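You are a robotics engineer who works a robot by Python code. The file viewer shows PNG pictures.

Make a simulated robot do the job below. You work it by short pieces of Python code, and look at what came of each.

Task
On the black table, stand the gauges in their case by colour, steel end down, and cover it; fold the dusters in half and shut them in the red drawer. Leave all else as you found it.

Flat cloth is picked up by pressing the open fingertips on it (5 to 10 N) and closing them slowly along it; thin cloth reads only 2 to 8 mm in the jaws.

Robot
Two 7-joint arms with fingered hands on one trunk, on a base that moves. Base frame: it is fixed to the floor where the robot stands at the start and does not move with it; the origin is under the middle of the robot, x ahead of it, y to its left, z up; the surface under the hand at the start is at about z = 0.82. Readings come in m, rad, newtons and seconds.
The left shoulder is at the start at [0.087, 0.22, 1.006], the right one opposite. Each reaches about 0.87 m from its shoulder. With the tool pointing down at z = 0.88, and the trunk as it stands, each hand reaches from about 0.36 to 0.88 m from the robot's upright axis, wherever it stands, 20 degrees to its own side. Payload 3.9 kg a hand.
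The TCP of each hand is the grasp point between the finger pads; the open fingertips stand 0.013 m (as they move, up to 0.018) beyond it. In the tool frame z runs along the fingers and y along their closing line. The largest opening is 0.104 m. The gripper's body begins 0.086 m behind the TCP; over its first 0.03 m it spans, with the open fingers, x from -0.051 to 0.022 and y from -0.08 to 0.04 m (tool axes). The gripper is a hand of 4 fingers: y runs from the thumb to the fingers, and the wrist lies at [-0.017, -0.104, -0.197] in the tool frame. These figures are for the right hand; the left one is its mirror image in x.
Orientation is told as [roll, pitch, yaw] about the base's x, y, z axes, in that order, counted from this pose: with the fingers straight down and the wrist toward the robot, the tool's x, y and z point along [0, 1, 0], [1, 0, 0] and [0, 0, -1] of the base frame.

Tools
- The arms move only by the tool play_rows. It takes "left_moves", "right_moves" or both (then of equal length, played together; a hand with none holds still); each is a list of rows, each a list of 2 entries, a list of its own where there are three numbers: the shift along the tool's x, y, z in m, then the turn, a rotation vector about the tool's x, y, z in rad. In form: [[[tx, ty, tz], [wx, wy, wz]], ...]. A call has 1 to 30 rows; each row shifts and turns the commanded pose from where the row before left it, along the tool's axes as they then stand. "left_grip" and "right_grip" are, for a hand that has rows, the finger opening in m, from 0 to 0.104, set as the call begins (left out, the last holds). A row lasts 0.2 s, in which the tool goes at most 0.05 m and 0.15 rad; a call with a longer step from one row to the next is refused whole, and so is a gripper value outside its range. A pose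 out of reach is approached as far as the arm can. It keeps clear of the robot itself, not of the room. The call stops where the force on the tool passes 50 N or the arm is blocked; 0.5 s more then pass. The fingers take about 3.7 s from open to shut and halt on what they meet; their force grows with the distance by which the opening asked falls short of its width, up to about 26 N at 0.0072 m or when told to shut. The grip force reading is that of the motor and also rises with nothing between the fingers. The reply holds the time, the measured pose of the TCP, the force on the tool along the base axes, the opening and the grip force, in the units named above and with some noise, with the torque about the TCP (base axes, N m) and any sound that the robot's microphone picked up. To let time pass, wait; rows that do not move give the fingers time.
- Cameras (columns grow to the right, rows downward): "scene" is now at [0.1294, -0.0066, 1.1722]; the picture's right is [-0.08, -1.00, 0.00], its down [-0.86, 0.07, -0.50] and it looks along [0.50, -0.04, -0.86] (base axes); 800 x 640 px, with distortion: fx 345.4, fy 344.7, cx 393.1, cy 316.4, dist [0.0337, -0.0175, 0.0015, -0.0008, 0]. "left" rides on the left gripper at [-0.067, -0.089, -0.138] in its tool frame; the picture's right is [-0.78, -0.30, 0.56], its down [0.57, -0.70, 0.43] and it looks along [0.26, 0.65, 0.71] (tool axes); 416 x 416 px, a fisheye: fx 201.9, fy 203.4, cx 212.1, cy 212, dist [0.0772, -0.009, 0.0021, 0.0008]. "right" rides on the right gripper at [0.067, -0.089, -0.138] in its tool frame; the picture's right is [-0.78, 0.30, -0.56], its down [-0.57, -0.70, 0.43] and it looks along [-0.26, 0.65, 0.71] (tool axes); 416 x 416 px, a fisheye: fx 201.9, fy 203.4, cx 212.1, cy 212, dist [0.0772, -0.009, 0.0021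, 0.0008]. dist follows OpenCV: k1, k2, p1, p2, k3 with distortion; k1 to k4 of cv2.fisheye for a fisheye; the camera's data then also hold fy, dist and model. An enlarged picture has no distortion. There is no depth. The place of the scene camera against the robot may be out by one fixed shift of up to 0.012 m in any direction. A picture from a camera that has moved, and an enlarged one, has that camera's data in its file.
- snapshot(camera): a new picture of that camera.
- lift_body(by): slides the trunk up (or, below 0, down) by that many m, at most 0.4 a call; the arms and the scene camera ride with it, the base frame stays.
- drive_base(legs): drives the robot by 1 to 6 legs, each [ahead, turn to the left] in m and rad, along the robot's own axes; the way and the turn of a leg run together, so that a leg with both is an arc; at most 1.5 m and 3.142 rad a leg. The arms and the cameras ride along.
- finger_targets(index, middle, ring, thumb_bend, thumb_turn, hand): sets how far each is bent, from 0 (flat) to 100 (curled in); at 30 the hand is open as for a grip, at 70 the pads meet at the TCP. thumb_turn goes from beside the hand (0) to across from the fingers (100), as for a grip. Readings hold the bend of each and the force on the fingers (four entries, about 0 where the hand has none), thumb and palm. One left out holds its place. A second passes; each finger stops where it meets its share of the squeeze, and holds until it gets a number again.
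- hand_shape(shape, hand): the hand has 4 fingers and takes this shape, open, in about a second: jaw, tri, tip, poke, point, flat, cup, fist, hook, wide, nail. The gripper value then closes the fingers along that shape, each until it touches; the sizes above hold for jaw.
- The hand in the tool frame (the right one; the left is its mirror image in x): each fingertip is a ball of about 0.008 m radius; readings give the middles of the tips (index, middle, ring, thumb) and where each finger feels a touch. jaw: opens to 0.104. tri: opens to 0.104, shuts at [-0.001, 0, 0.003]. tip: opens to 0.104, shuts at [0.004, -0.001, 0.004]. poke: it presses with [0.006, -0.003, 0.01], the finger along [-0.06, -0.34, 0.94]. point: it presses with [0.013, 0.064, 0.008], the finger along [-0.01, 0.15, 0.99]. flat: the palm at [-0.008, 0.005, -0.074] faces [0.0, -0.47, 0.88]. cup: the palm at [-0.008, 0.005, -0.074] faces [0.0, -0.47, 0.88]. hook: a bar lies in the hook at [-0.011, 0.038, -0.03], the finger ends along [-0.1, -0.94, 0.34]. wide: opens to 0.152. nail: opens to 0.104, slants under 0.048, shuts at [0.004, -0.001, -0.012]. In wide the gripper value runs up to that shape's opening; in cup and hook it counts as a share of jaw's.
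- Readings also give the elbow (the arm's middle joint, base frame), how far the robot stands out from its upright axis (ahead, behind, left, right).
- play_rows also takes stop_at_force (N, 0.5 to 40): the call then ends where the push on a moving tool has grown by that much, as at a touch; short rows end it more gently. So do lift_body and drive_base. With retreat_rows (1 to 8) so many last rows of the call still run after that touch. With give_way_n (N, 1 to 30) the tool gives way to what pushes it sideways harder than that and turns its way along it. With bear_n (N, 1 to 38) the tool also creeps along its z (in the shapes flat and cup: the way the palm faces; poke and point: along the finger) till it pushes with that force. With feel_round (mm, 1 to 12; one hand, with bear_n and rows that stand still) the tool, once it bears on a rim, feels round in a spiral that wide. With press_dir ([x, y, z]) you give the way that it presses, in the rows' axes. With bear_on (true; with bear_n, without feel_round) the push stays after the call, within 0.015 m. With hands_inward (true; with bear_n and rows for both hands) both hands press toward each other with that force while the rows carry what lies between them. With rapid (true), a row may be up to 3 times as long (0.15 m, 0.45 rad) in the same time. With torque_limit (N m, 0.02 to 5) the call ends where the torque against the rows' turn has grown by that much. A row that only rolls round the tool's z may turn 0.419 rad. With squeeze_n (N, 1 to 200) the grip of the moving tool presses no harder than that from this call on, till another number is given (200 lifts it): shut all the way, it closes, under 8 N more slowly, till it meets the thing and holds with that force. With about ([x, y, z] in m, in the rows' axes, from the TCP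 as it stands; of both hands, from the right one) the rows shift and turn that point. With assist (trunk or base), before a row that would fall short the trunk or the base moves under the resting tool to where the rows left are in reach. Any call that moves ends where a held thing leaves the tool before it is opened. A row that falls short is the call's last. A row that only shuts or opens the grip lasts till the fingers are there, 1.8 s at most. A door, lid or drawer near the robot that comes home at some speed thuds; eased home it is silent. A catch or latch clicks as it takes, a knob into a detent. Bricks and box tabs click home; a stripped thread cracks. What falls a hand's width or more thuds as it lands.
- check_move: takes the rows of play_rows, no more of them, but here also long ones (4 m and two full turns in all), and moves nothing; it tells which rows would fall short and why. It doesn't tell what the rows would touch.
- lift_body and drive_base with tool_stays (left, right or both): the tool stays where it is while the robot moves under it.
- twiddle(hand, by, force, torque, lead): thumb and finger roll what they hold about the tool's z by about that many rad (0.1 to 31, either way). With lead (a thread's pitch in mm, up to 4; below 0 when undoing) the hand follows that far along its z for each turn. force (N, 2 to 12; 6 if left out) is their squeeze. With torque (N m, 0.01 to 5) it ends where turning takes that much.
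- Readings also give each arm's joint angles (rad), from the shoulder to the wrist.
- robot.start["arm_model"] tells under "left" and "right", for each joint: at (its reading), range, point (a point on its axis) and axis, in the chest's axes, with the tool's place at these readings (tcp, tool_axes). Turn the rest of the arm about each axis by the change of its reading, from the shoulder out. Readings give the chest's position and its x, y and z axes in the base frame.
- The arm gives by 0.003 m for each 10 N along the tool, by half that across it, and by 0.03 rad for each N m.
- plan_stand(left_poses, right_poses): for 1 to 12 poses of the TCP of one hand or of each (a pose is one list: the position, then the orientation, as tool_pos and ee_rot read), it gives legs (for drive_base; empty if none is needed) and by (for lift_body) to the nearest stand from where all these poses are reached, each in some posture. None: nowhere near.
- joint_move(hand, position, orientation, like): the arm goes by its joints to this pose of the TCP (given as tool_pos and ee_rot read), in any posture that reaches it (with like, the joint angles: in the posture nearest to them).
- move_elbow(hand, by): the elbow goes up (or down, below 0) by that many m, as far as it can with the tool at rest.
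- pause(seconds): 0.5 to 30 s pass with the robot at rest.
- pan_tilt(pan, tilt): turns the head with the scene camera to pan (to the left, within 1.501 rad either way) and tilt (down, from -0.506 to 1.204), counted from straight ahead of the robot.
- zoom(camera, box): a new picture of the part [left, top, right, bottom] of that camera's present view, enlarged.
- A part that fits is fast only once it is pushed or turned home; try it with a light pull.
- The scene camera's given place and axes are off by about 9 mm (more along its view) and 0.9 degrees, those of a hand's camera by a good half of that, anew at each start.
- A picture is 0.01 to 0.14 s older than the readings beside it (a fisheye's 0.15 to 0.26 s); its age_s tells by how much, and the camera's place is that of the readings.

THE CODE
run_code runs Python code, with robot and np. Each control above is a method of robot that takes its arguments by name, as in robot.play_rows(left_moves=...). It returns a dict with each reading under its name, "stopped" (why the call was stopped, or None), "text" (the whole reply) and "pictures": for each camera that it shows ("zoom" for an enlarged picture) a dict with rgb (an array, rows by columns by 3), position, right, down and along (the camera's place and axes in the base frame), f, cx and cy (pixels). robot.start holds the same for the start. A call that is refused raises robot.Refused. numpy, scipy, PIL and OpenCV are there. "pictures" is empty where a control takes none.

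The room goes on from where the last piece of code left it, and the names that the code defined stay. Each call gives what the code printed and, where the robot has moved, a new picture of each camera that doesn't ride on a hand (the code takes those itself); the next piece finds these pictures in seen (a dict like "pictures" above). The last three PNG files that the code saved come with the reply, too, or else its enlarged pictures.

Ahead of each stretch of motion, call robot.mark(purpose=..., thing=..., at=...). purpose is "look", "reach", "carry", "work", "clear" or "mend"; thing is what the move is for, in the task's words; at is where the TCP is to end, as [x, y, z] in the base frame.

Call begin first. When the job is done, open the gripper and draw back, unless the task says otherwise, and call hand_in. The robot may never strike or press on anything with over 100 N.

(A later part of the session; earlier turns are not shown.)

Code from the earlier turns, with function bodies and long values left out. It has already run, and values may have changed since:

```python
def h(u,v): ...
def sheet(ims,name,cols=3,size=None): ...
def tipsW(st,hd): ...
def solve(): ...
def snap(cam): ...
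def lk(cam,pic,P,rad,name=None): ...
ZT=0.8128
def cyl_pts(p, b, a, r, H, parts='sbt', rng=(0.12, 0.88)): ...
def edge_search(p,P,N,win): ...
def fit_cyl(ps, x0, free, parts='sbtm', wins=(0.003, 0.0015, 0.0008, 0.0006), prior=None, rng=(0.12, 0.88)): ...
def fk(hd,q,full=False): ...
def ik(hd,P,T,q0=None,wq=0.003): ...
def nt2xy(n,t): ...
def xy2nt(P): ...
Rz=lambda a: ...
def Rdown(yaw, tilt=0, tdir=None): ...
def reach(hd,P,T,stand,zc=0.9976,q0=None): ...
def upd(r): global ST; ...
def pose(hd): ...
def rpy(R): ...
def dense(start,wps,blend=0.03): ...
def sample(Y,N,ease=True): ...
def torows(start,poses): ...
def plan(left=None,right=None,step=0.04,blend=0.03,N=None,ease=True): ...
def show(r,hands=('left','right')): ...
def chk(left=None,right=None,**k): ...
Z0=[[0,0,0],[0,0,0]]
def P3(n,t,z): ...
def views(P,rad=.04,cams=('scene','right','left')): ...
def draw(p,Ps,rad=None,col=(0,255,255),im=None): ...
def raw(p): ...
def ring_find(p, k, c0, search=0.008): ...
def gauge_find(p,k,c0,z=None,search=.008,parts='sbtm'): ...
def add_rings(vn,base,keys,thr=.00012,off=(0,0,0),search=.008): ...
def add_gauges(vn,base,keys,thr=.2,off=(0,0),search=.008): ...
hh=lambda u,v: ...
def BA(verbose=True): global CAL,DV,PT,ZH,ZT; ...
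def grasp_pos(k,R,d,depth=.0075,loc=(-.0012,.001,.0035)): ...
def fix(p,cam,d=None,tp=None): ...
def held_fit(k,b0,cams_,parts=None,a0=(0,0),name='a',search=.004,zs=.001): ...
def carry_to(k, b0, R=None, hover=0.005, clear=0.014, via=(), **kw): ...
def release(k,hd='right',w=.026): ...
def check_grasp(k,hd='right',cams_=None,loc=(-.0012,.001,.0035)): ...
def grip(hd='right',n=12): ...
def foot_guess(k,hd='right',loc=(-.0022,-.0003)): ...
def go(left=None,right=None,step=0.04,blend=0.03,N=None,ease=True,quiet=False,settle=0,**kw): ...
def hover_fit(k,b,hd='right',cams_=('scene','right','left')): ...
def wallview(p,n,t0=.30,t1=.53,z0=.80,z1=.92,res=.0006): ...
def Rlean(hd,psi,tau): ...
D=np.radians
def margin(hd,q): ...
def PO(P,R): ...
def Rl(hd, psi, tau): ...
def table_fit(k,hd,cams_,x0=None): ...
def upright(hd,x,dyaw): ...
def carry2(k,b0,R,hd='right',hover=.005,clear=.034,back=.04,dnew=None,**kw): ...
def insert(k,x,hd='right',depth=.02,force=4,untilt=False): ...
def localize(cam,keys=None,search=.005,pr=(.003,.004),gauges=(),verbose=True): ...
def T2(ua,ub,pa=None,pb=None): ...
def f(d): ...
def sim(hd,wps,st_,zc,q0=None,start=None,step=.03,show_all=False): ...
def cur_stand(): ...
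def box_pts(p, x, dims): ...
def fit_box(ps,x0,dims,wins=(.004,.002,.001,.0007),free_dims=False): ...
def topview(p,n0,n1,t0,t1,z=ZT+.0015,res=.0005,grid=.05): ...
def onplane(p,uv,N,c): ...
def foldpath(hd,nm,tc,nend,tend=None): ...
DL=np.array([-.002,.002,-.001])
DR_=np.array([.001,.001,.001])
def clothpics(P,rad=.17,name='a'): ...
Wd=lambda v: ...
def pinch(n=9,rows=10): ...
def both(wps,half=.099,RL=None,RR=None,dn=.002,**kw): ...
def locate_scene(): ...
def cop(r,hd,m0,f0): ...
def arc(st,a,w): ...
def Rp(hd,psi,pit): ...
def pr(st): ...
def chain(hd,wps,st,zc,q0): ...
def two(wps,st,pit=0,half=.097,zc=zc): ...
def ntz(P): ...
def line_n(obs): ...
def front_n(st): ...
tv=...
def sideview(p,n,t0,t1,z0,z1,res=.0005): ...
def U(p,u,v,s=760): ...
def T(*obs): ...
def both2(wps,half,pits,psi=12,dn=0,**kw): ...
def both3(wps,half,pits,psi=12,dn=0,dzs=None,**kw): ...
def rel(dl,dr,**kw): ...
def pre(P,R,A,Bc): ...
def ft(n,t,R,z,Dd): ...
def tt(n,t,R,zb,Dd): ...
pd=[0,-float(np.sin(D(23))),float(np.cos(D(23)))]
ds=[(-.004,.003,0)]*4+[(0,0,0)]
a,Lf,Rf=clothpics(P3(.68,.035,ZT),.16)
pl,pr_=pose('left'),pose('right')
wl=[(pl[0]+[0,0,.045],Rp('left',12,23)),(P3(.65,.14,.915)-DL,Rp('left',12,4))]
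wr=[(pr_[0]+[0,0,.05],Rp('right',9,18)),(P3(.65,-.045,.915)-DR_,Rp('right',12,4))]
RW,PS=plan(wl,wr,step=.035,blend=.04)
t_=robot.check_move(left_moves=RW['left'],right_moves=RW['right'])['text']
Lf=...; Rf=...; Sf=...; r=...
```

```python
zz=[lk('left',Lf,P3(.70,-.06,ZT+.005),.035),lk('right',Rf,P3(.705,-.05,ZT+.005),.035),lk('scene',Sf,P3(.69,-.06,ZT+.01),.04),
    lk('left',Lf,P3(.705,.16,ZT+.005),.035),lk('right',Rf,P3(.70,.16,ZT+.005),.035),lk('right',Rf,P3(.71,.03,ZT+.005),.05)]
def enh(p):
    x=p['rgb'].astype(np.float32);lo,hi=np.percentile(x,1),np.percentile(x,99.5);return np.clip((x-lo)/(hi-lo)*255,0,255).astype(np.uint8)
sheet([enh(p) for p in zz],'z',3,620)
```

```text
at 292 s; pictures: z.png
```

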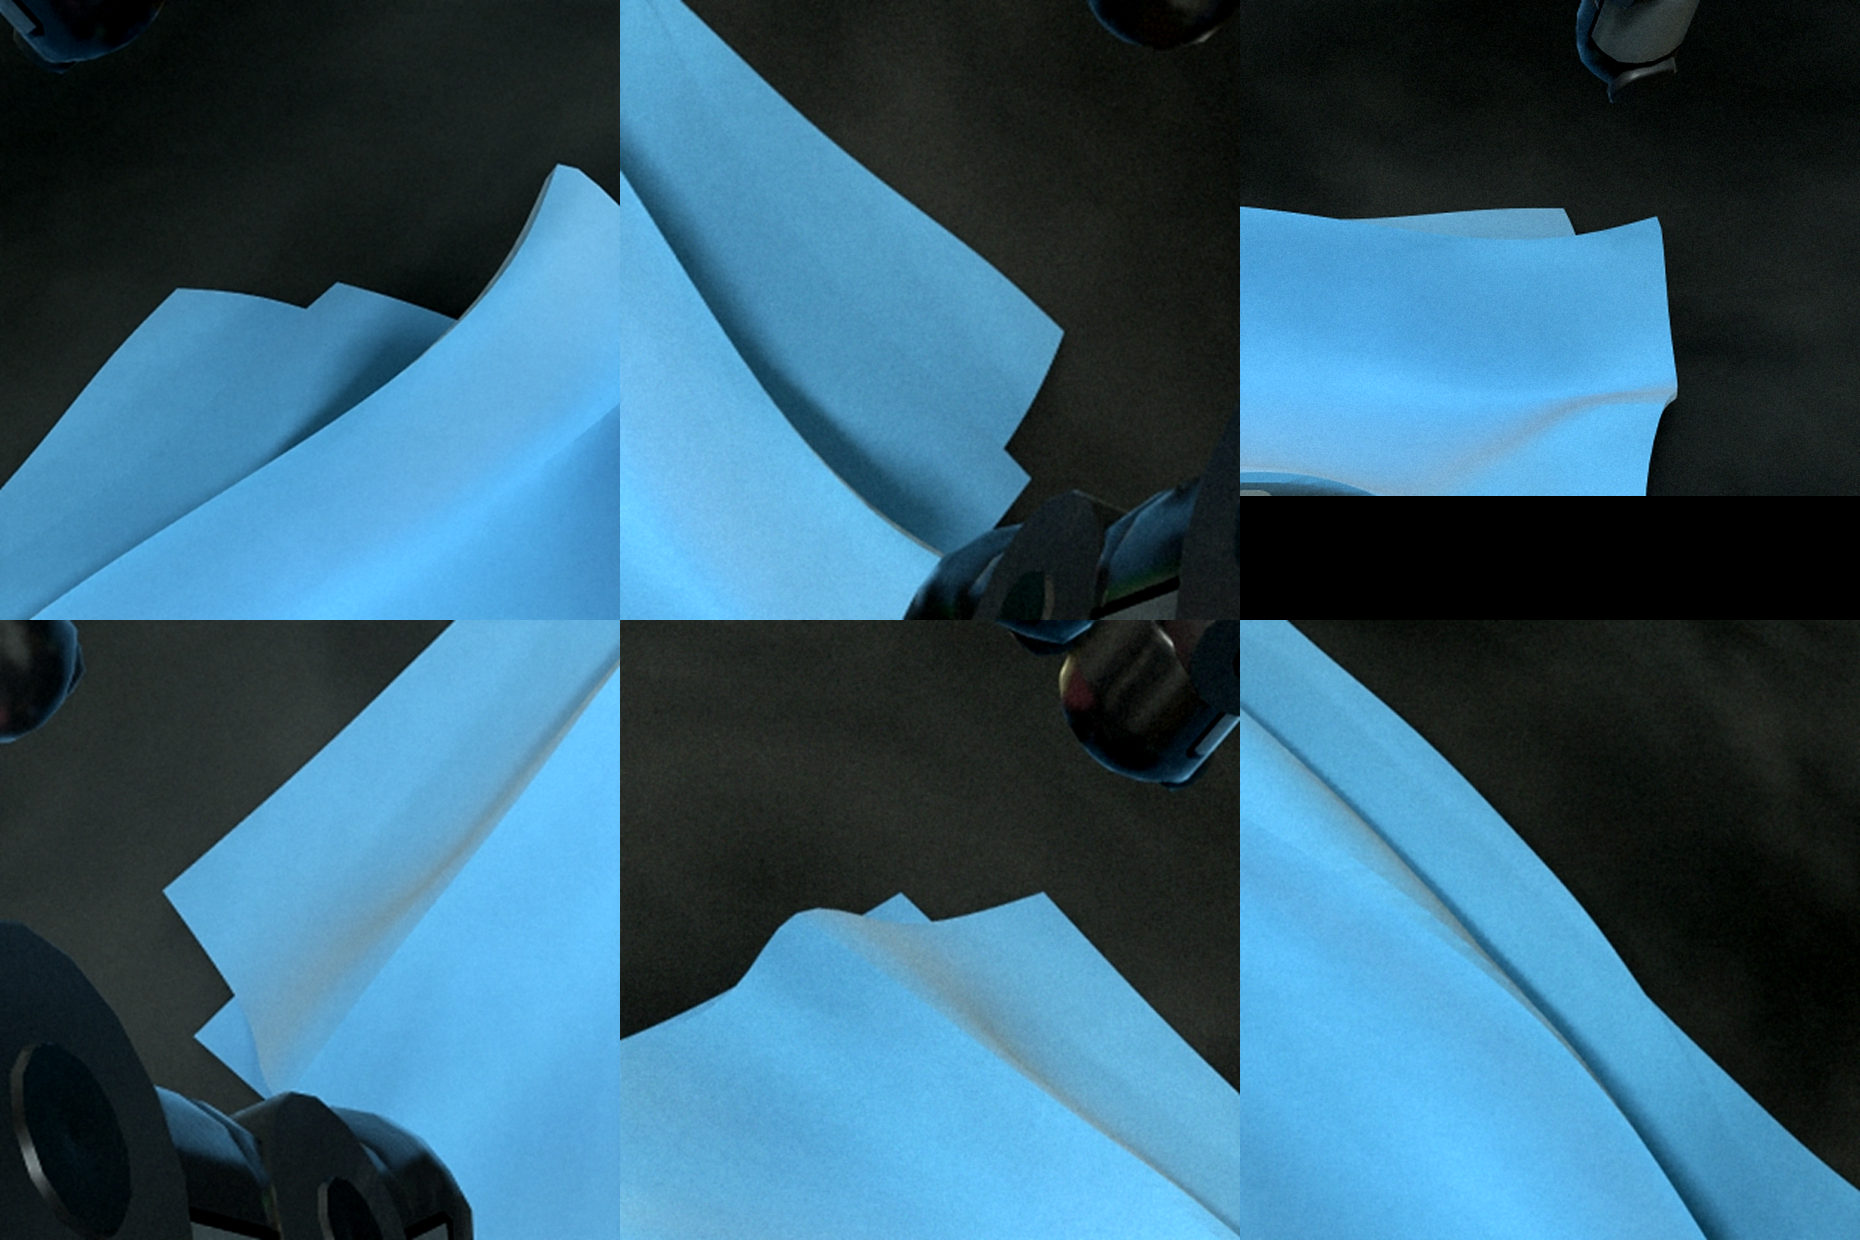

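```python
RLb,RRb=Rp('left',12,2.5),Rp('right',12,4)
gl=P3(.627,.137,.8375)-DL;gr=P3(.627,-.043,.836)-DR_
robot.mark(purpose='reach',thing='blue duster (pinch the crease)',at=((gl+gr)/2).tolist())
wl=[(gl+P3(.002,0,.04),RLb),(gl,RLb)];wr=[(gr+P3(0,0,.04),RRb),(gr,RRb)]
RW,PS=plan(wl,wr,step=.025,blend=.02);t_=robot.check_move(left_moves=RW['left'],right_moves=RW['right'])['text'];print(t_)
if t_.startswith('every row'):
    r=go(left=wl,right=wr,step=.025,blend=.02,left_grip=.055,right_grip=.04,settle=2)
    a,Lf,Rf=clothpics(P3(.66,.05,ZT),.16)
    sheet([tv(p,.55,.80,-.13,.24) for p in (a,Lf,Rf)],'tv2',3)
```

```text
every row is in reach
left fingertips at the last pose, as now bent (base frame): [[0.656, -0.124, 0.836], [0.668, -0.107, 0.836], [0.645, -0.069, 0.892], [0.61, -0.083, 0.834]]
right fingertips at the last pose, as now bent (base frame): [[0.601, -0.261, 0.833], [0.596, -0.282, 0.833], [0.553, -0.294, 0.888], [0.537, -0.261, 0.83]]
t 293.4 stopped: None
  left [ 0.6362 -0.0994  0.8384] [ 0.    -0.046 -0.576] F [0.7, -0.3, 0.0] w 0.0533 gf 0.0 ff [0.0, 0.0, 0.1, 0.0, 0.0, 0.0] q [ 1.34  0.65 -1.35  1.36  0.96 -0.93  0.93]
  right [ 0.5684 -0.2658  0.8346] [ 0.003 -0.063 -0.154] F [-0.4, -0.2, 0.4] w 0.04 gf 0.0 ff [0.0, 0.0, 0.0, 0.1, 0.1, 0.0] q [ 1.49  0.98 -1.58  1.23 -1.7   0.69 -2.59]
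  >> left joints allow a turn about the tool's z of: [1.047, -1.047] | right joints allow a turn about the tool's z of: [1.745, -0.175] | stops so far: 1
at 293 s; pictures: scene, a.png, tv2.png
```

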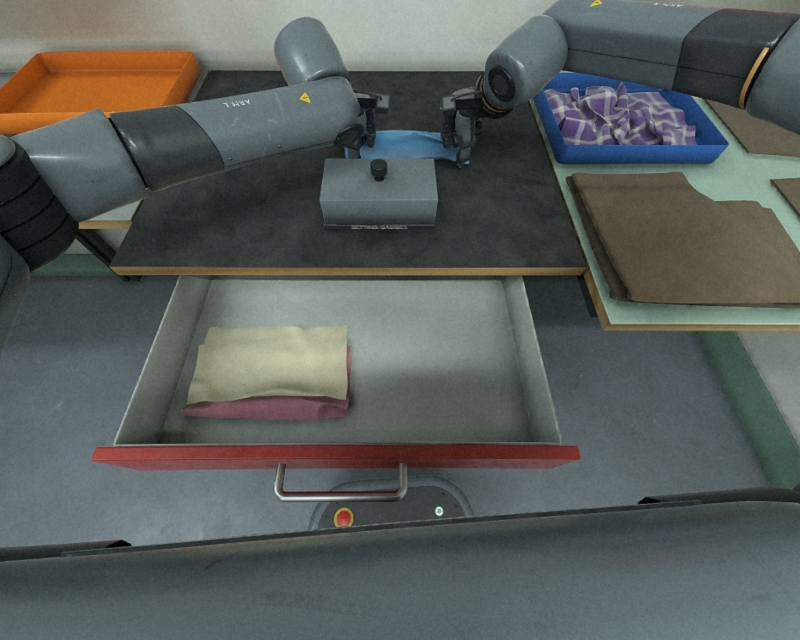

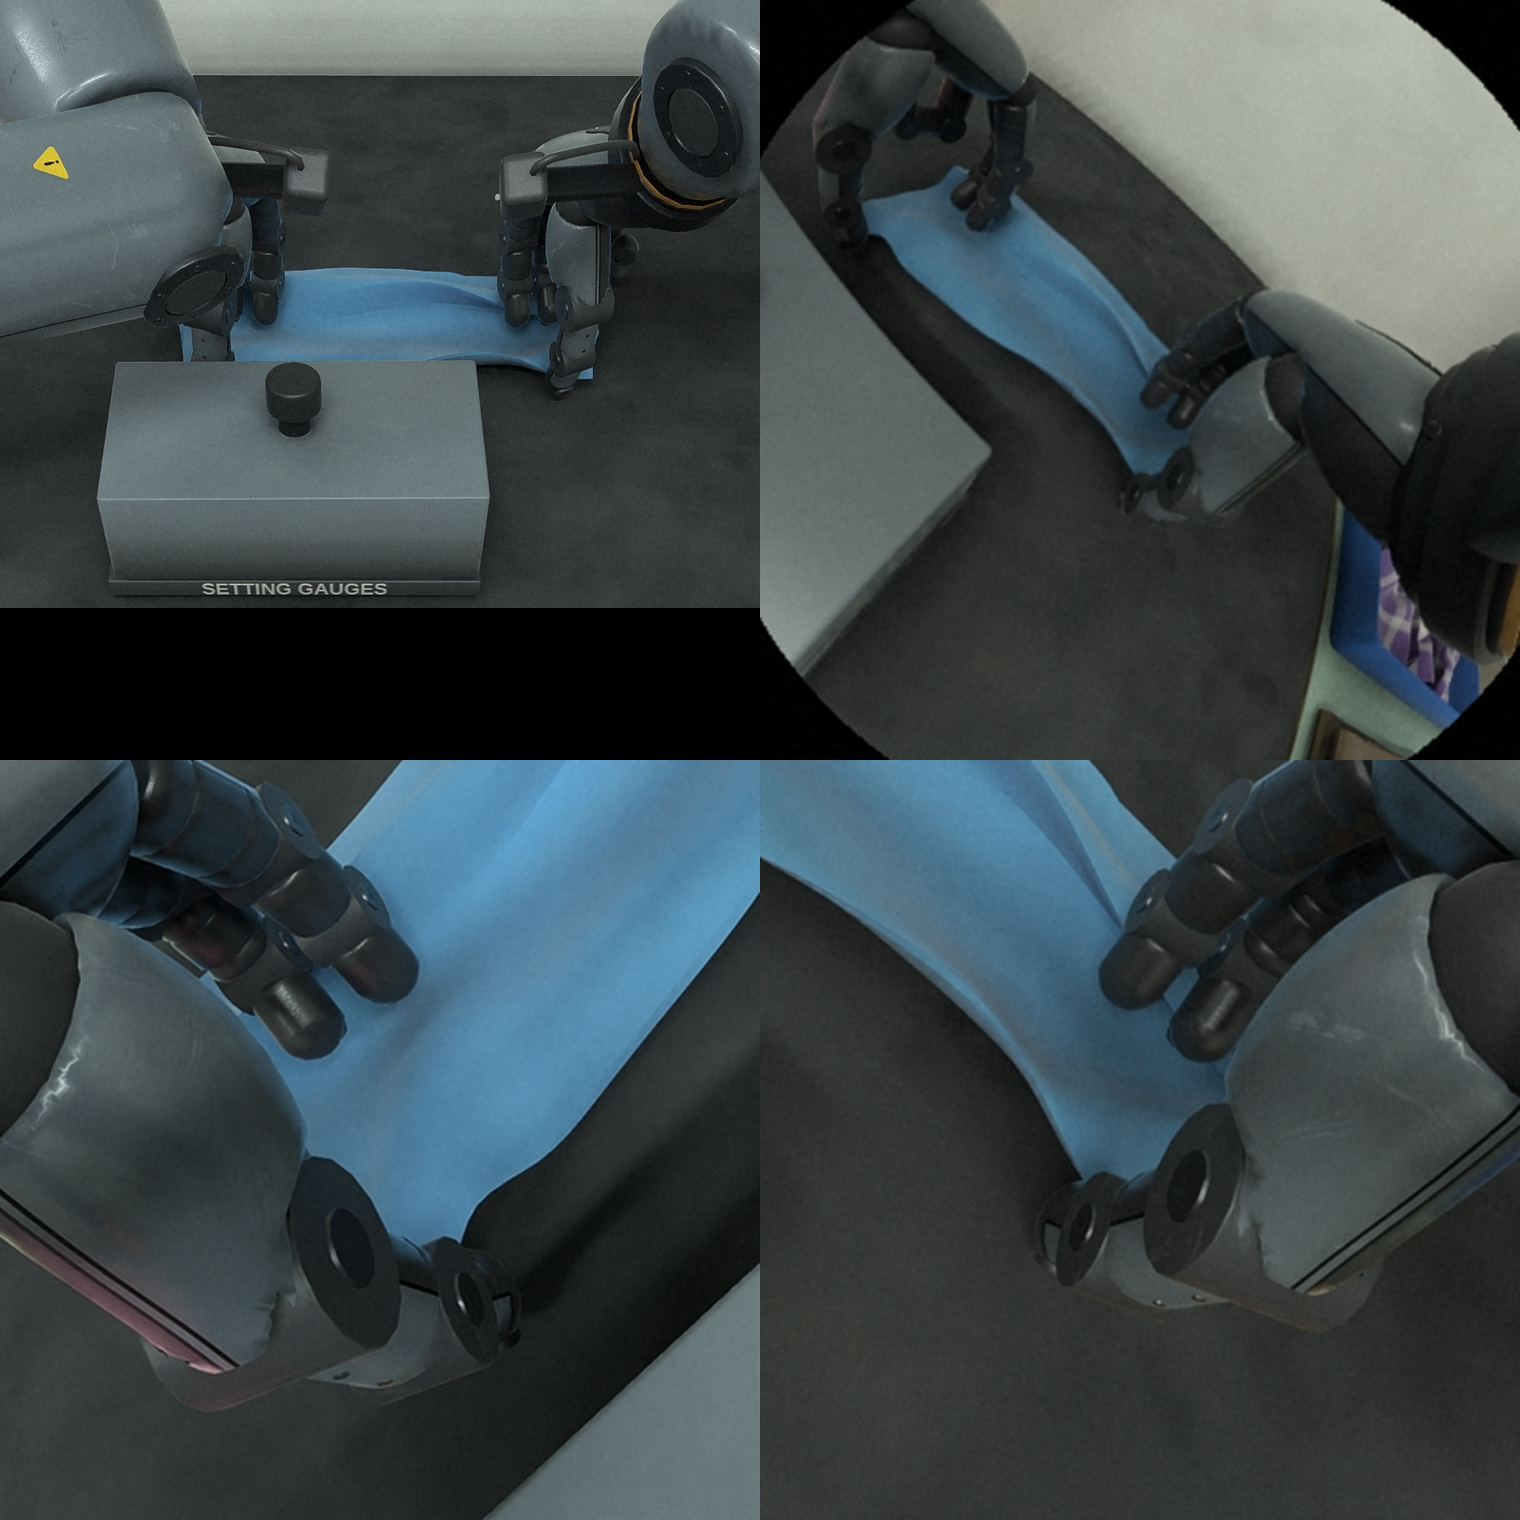

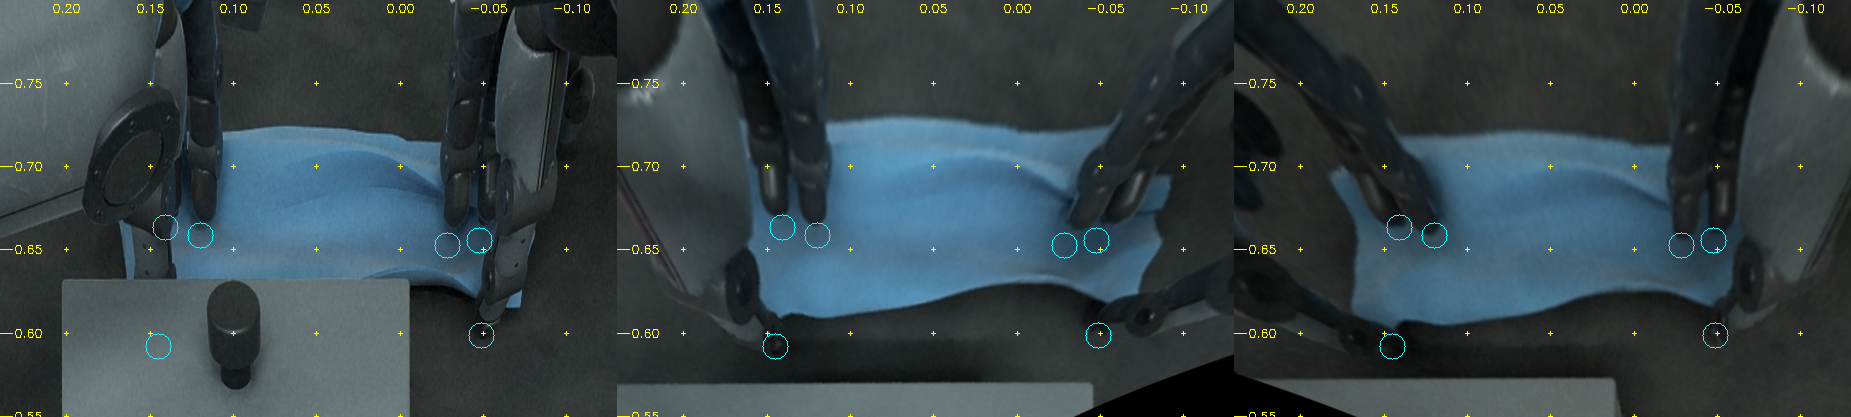

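```python
r=upd(robot.play_rows(left_moves=[Z0]*4,right_moves=[Z0]*4,bear_n=5));show(r)
r=upd(robot.play_rows(left_moves=[Z0]*7,right_moves=[Z0]*7,bear_n=5,left_grip=0.,right_grip=0.,squeeze_n=20));show(r);print(r['left_fingertips'],r['right_fingertips'])
a,Lf,Rf=clothpics(P3(.66,.05,ZT),.16)
sheet([tv(p,.55,.80,-.13,.24) for p in (a,Lf,Rf)],'tv2',3)
```

```text
t 294.7 stopped: None
  left [ 0.6366 -0.0998  0.8333] [-0.002 -0.044 -0.576] F [1.4, -0.4, 4.4] w 0.0533 gf 0.1 ff [0.0, 0.0, 0.1, 0.0, 4.4, 0.1] q [ 1.34  0.64 -1.35  1.35  0.96 -0.92  0.92]
  right [ 0.5686 -0.2656  0.8296] [ 0.003 -0.063 -0.154] F [-1.0, -0.4, 4.4] w 0.0403 gf 0.1 ff [0.0, 0.1, 0.1, 0.0, 4.0, 0.0] q [ 1.48  0.97 -1.58  1.22 -1.71  0.68 -2.59]
  >> left joints allow a turn about the tool's z of: [1.047, -1.047] | right joints allow a turn about the tool's z of: [1.745, -0.175] | stops so far: 1
t 299.3 stopped: None
  left [ 0.6361 -0.1003  0.8322] [ 0.    -0.049 -0.578] F [1.0, -2.8, 5.4] w 0.0 gf 19.9 ff [0.0, 0.0, 0.0, 0.1, 1.2, 0.0] q [ 1.33  0.64 -1.35  1.35  0.94 -0.92  0.93]
  right [ 0.569  -0.2652  0.8298] [ 0.003 -0.068 -0.154] F [0.9, 0.8, 5.4] w 0.0 gf 19.9 ff [0.1, 0.0, 0.0, 0.1, 0.1, 0.0] q [ 1.48  0.97 -1.58  1.22 -1.71  0.68 -2.58]
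  >> left joints allow a turn about the tool's z of: [1.047, -1.047] | right joints allow a turn about the tool's z of: [1.745, -0.175] | stops so far: 1
[[-0.007, -0.0025, 0.0024], [0.0105, -0.0049, 0.0009], [0.0306, -0.0054, -0.0654], [-0.0008, -0.0173, 0.0024]] [[0.0073, 0.0021, 0.0044], [-0.011, 0.0008, 0.0054], [-0.0297, -0.0047, -0.0652], [-0.0017, -0.0104, 0.003]]
at 299 s; pictures: scene, a.png, tv2.png
```

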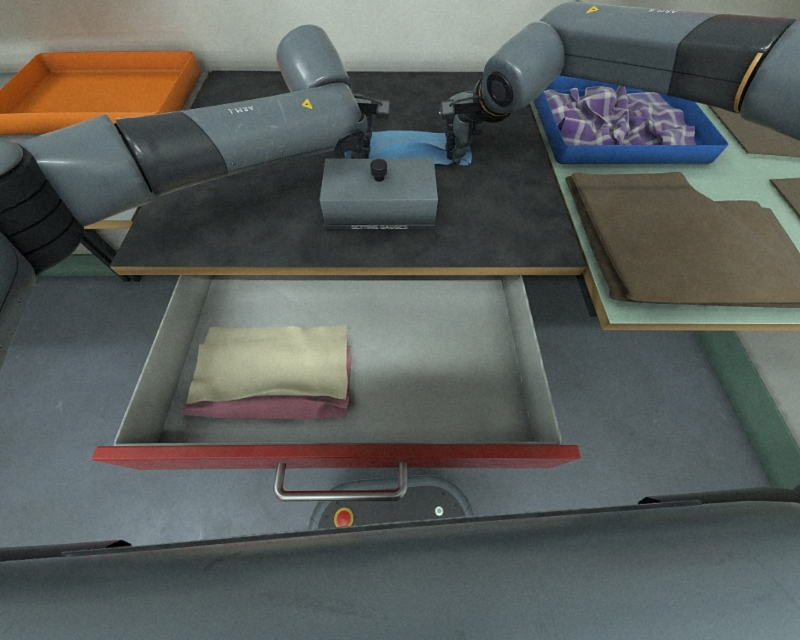

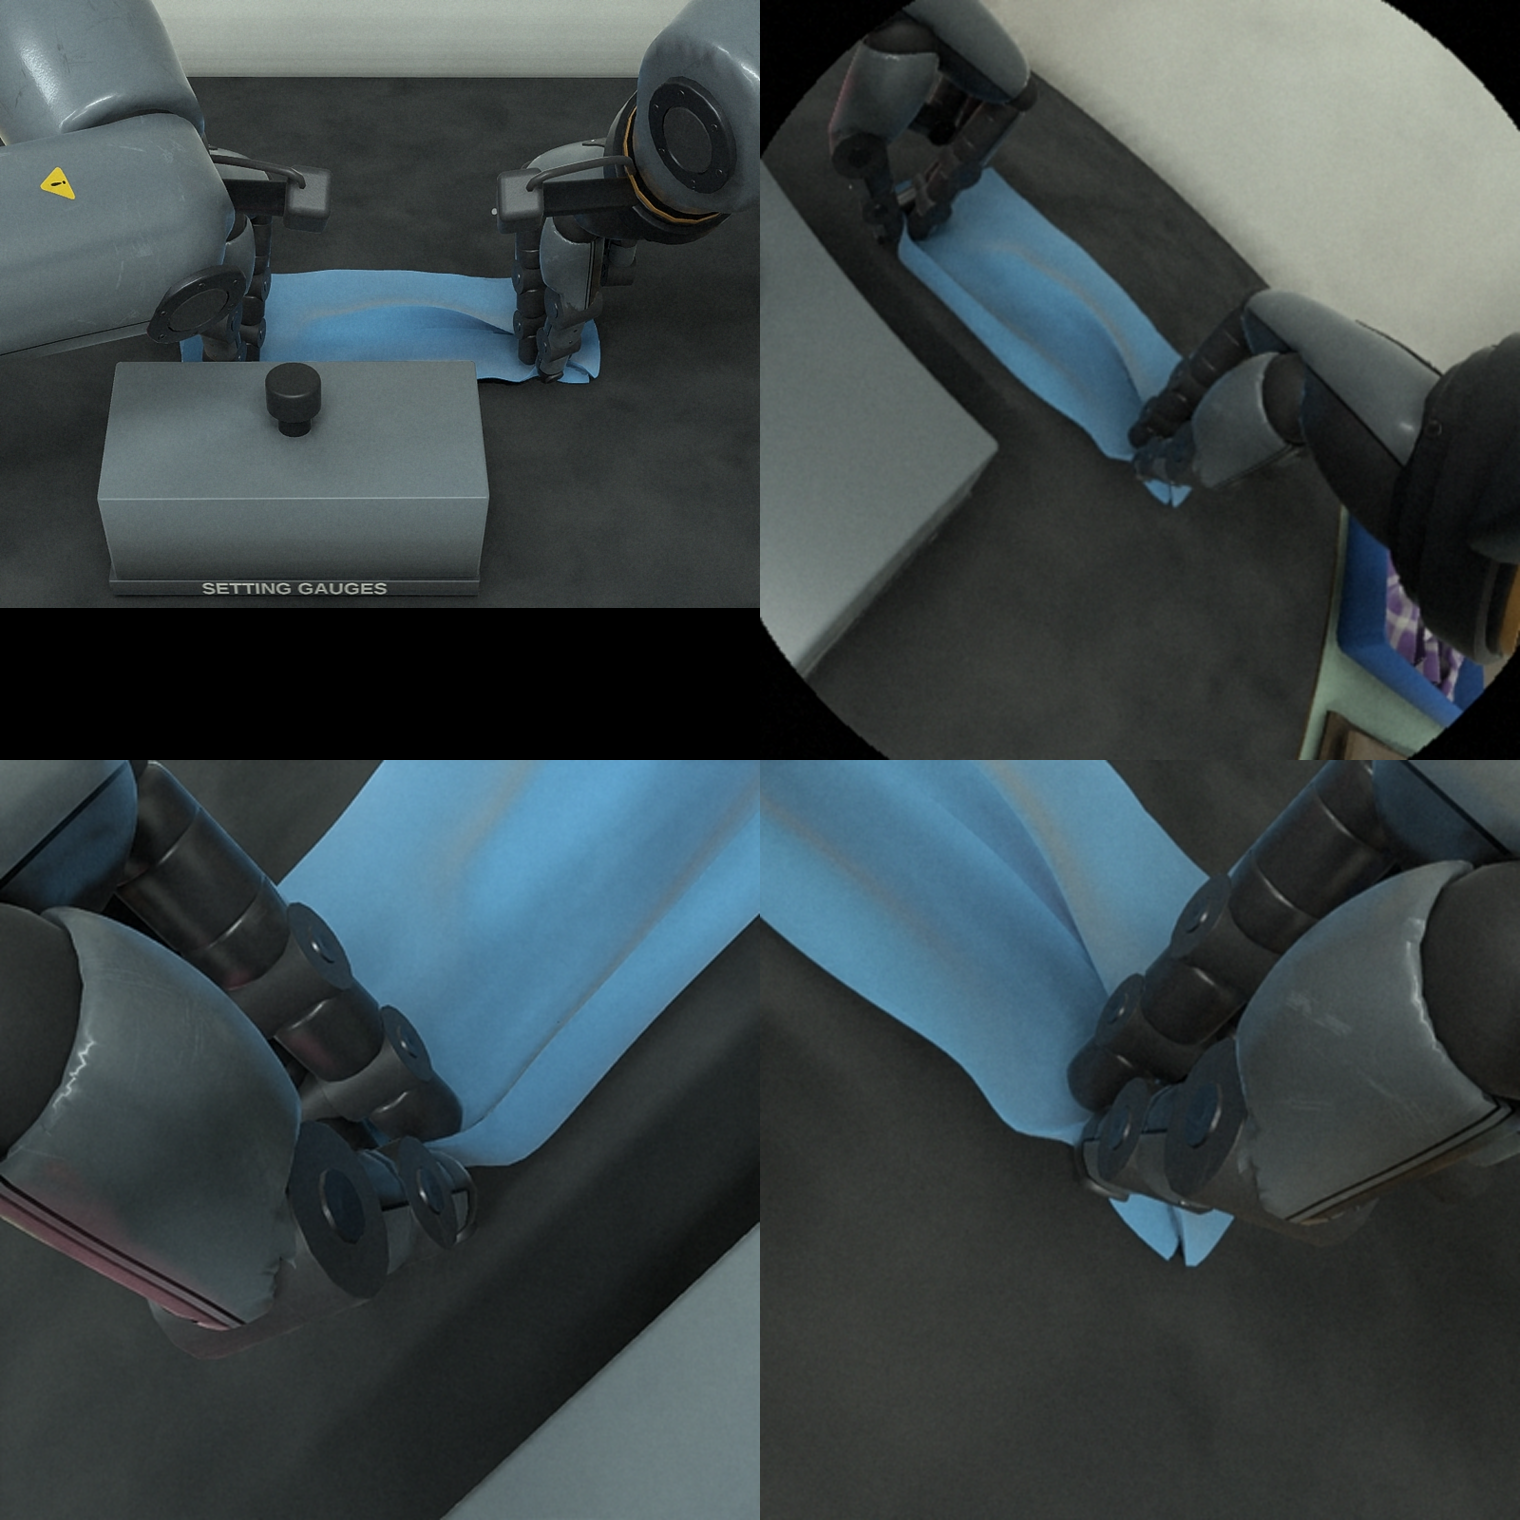

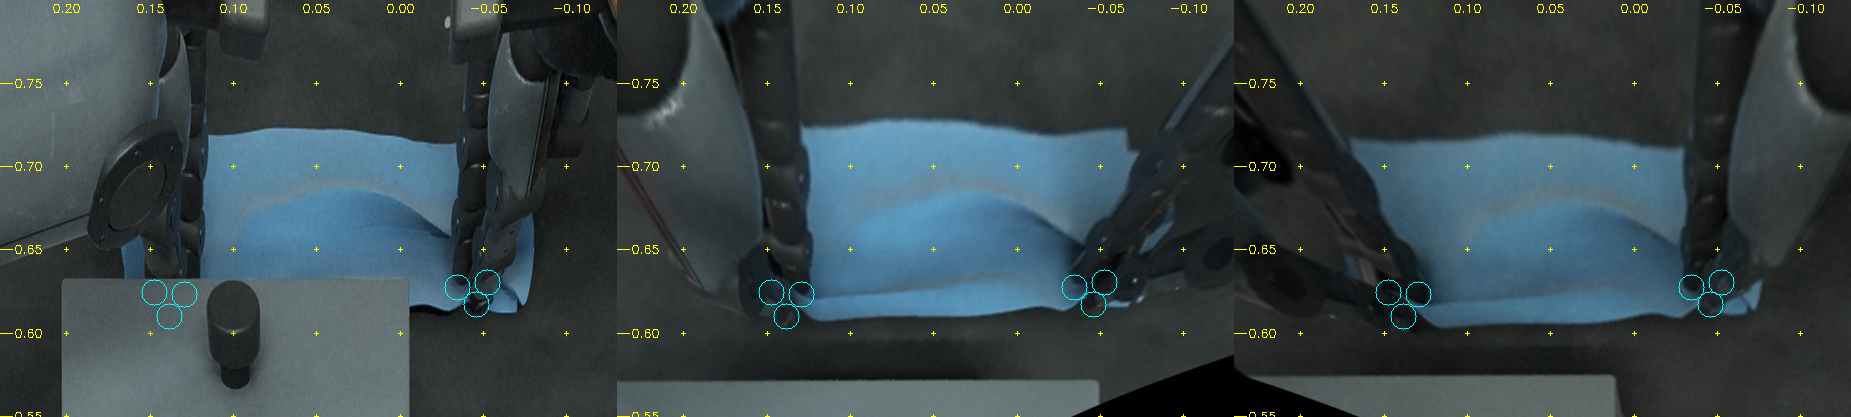

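```python
robot.mark(purpose='carry',thing='blue duster',at=P3(.21,.012,.728).tolist())
print(ntz(pose('left')[0]+DL).round(4),ntz(pose('right')[0]+DR_).round(4))
wps=[(.63,.047,.88),(.63,.047,1.0),(.595,.04,1.07)]
L=[(P3(n+.006,t+.0905,z)-DL,Rp('left',12,3)) for n,t,z in wps];R=[(P3(n,t-.0905,z)-DR_,Rp('right',p_,3)) for (n,t,z),p_ in zip(wps,(11,7,7))]
RW,PS=plan(L,R,step=.03,blend=.04);t_=robot.check_move(left_moves=RW['left'],right_moves=RW['right'])['text'];print(t_)
print(sim('left',L,*cur_stand()),sim('right',R,*cur_stand()))
if t_.startswith('every row'):
    r=go(left=L,right=R,step=.03,blend=.04,settle=3)
    a,Lf,Rf=clothpics(P3(.595,.04,1.0),.17)
    sheet([sideview(a,.59,-.12,.21,.88,1.10,.0005)],'z',1)
```

```text
[0.6271 0.1358 0.8312] [ 0.6268 -0.0421  0.8308]
every row is in reach
left fingertips at the last pose, as now bent (base frame): [[0.607, -0.1, 1.066], [0.614, -0.083, 1.067], [0.622, -0.065, 1.132], [0.597, -0.087, 1.065]]
right fingertips at the last pose, as now bent (base frame): [[0.541, -0.255, 1.062], [0.535, -0.272, 1.061], [0.522, -0.288, 1.13], [0.527, -0.261, 1.062]]
{'err': np.float64(0.0), 'elbow_min': array([0.37, 0.3 , 1.06]), 'q4': (np.float64(1.31), np.float64(1.41)), 'qend': array([ 1.66,  0.75, -1.15,  1.41,  1.26, -1.27,  0.79])} {'err': np.float64(0.0), 'elbow_min': array([ 0.33, -0.37,  1.13]), 'q4': (np.float64(1.19), np.float64(1.27)), 'qend': array([ 1.82,  1.13, -1.46,  1.27, -1.55,  1.13, -2.63])}
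t 302.0 stopped: None
  left [ 0.6124 -0.0955  1.0674] [-0.004 -0.045 -0.575] F [0.4, -1.6, -0.2] w 0.0 gf 19.9 ff [0.0, 0.1, 0.0, 0.0, 0.1, 0.0] q [ 1.66  0.75 -1.16  1.4   1.27 -1.27  0.79]
  right [ 0.5371 -0.261   1.0652] [-0.005 -0.051 -0.248] F [-0.2, 0.9, 0.1] w 0.0 gf 20.3 ff [0.1, 0.0, 0.0, 0.1, 0.1, 0.1] q [ 1.81  1.13 -1.45  1.28 -1.56  1.14 -2.62]
  >> left joints allow a turn about the tool's z of: [1.047, -0.873] | right joints allow a turn about the tool's z of: [1.745, -0.175] | stops so far: 1
at 303 s; pictures: scene, a.png, z.png
```

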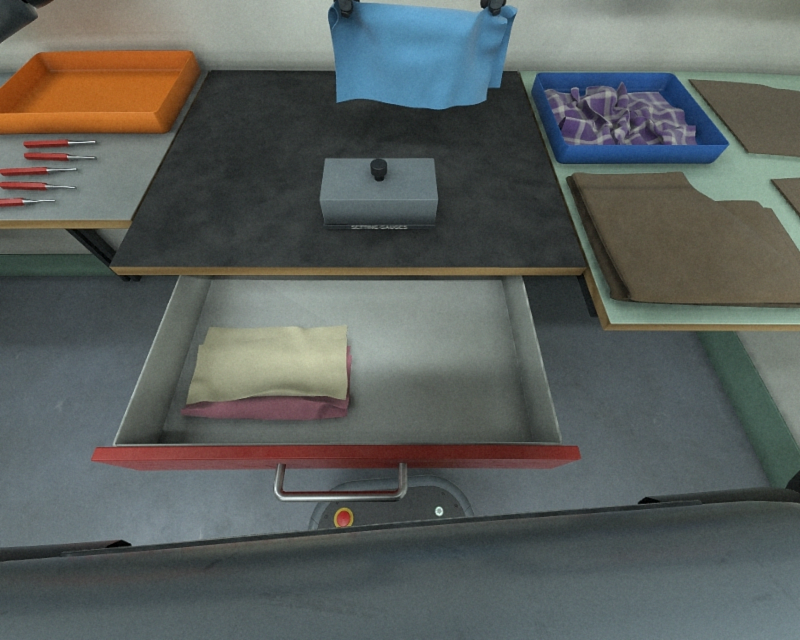

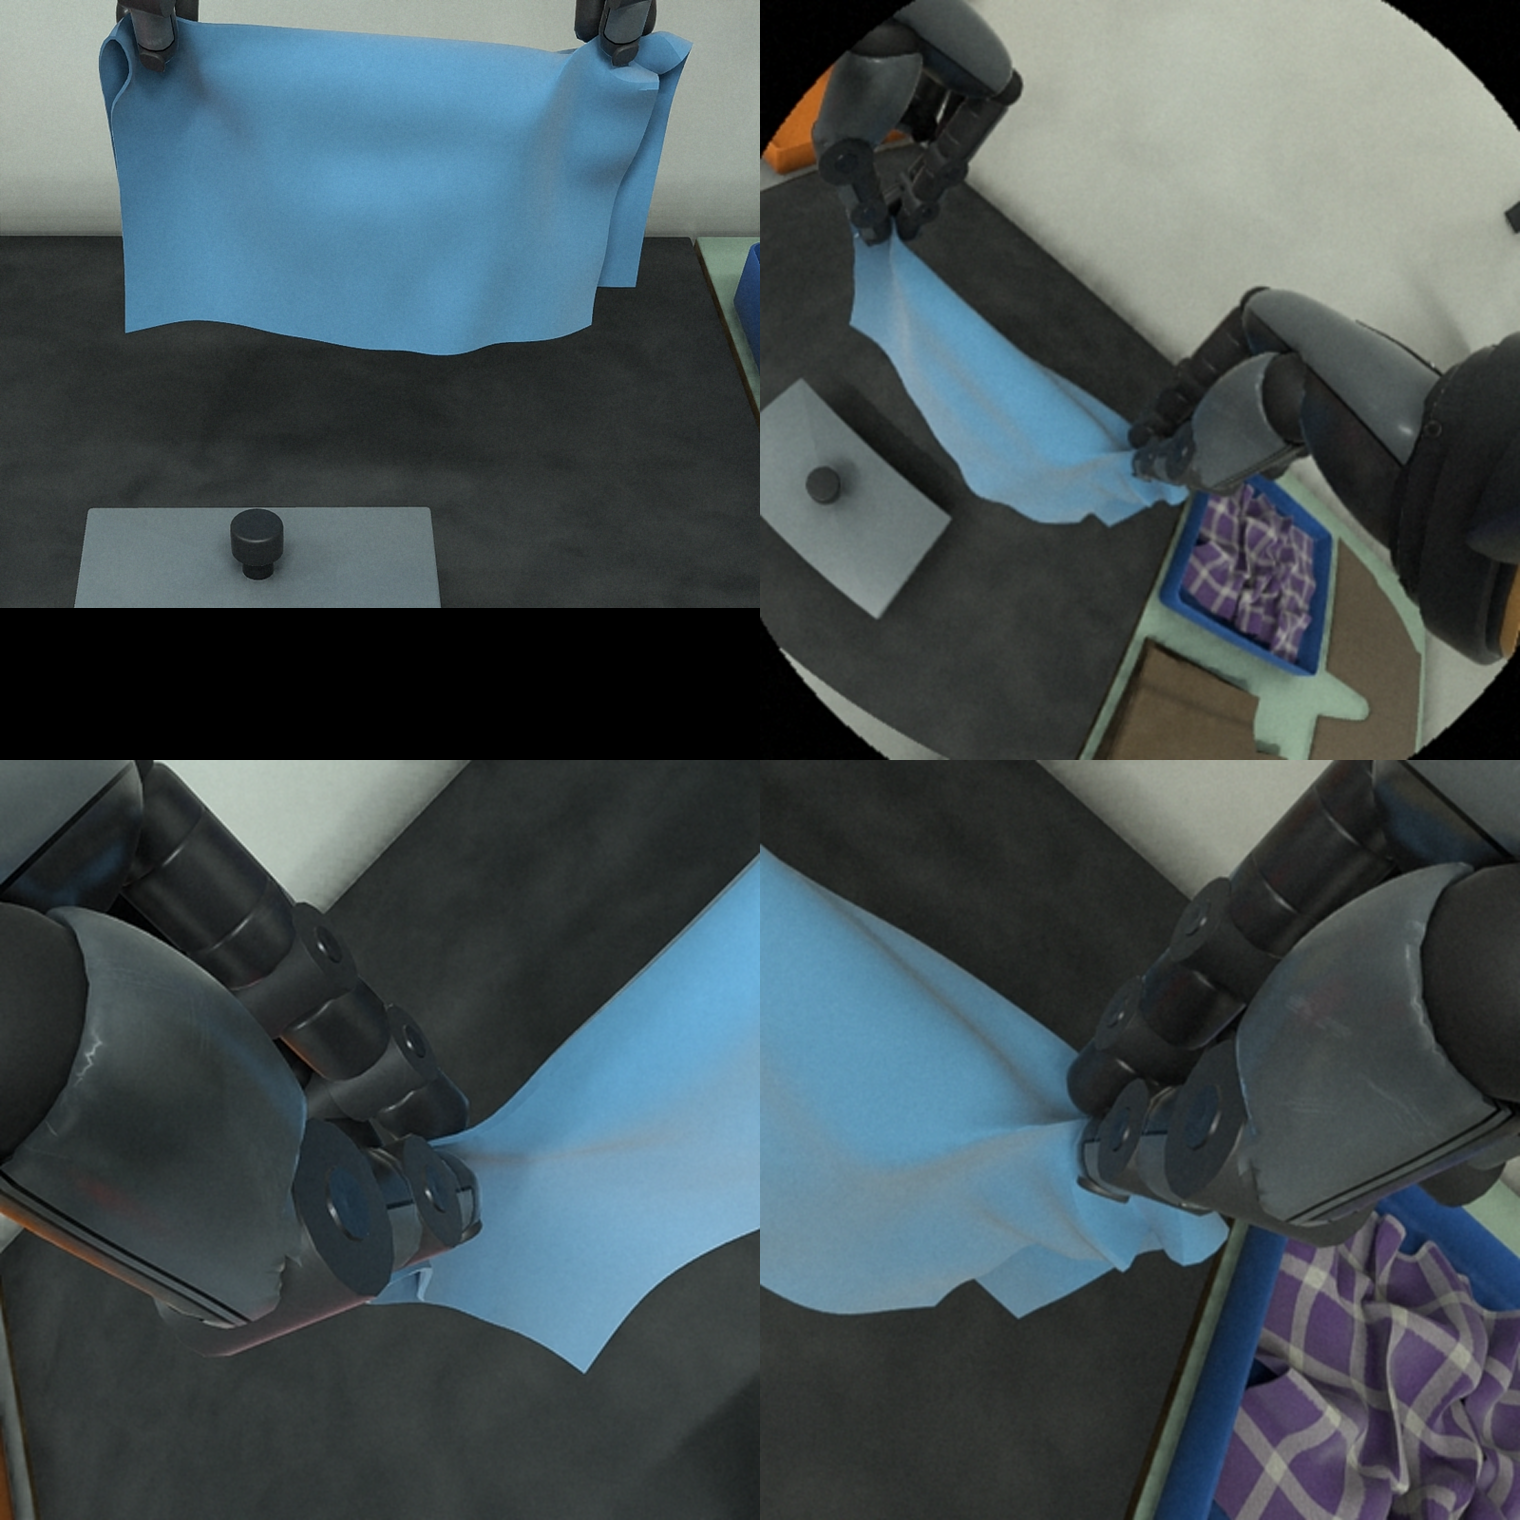

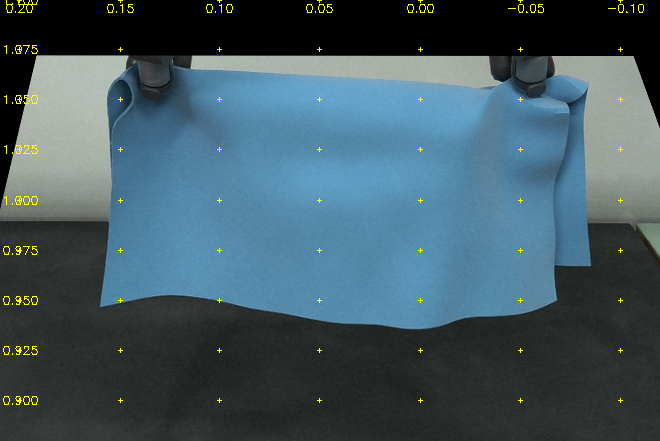

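```python
r=upd(robot.drive_base(legs=[[-.195,0]]));show(r);print(pr(cur_stand()[0]))
print(ntz(pose('left')[0]+DL).round(4),ntz(pose('right')[0]+DR_).round(4))
def lay(wps,pits,half=.09,dn=.005,psiR=10,**kw):
    L=[(P3(n+dn,t+half,z)-DL,Rp('left',12,p_)) for (n,t,z),p_ in zip(wps,pits)];R=[(P3(n,t-half,z)-DR_,Rp('right',psiR,p_)) for (n,t,z),p_ in zip(wps,pits)]
    print(sim('left',L,*cur_stand()),sim('right',R,*cur_stand()))
    RW,PS=plan(L,R,step=kw.get('step',.04),blend=kw.get('blend',.03),N=kw.get('N'),ease=kw.get('ease',True));t_=robot.check_move(left_moves=RW['left'][:30],right_moves=RW['right'][:30])['text']
    if not t_.startswith('every row'): print(t_);return None
    return go(left=L,right=R,**kw)
r=lay([(.345,.018,1.02),(.335,.015,.94),(.34,.015,.865)],[3,3,3],step=.035,blend=.04,settle=3)
a,Lf,Rf=clothpics(P3(.33,.015,.80),.17)
```

```text
t 305.2 stopped: None
  left [ 0.4259 -0.0343  1.0689] [-0.003 -0.047 -0.572] F [0.1, -1.3, 0.3] w 0.0 gf 20.3 ff [0.0, 0.0, 0.0, 0.1, 0.1, 0.1] q [ 1.66  0.75 -1.16  1.4   1.27 -1.27  0.79]
  right [ 0.3513 -0.1999  1.0664] [-0.006 -0.052 -0.246] F [-0.3, 1.0, -0.1] w 0.0 gf 19.7 ff [0.0, 0.0, 0.0, 0.0, 0.1, 0.0] q [ 1.81  1.13 -1.45  1.28 -1.56  1.14 -2.62]
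  >> stops so far: 1
[-0.295  0.06   0.057]
[0.4073 0.122  1.0679] [ 0.4002 -0.0592  1.0674]
{'err': np.float64(0.0), 'elbow_min': array([0.35, 0.35, 1.07]), 'q4': (np.float64(1.56), np.float64(1.83)), 'qend': array([ 1.33,  0.82, -1.34,  1.79,  0.85, -1.09,  1.17])} {'err': np.float64(0.0), 'elbow_min': array([ 0.28, -0.43,  1.15]), 'q4': (np.float64(1.43), np.float64(1.71)), 'qend': array([ 1.55,  1.27, -1.59,  1.69, -1.86,  0.8 , -2.31])}
t 308.1 stopped: None
  left [ 0.3629 -0.0287  0.8643] [ 0.    -0.051 -0.578] F [0.5, -1.0, -0.1] w 0.0 gf 19.3 ff [0.0, 0.1, 0.0, 0.0, 0.0, 0.1] q [ 1.33  0.82 -1.36  1.79  0.84 -1.07  1.18]
  right [ 0.2906 -0.1928  0.8625] [ 0.002 -0.052 -0.19 ] F [-0.4, 0.6, 0.1] w 0.0 gf 20.6 ff [0.1, 0.0, 0.0, 0.0, 0.0, 0.0] q [ 1.54  1.27 -1.59  1.7  -1.88  0.79 -2.3 ]
  >> left joints allow a turn about the tool's z of: [1.92, -1.047] | right joints allow a turn about the tool's z of: [5.76, -0.349] | stops so far: 1
at 308 s; pictures: scene, a.png
```

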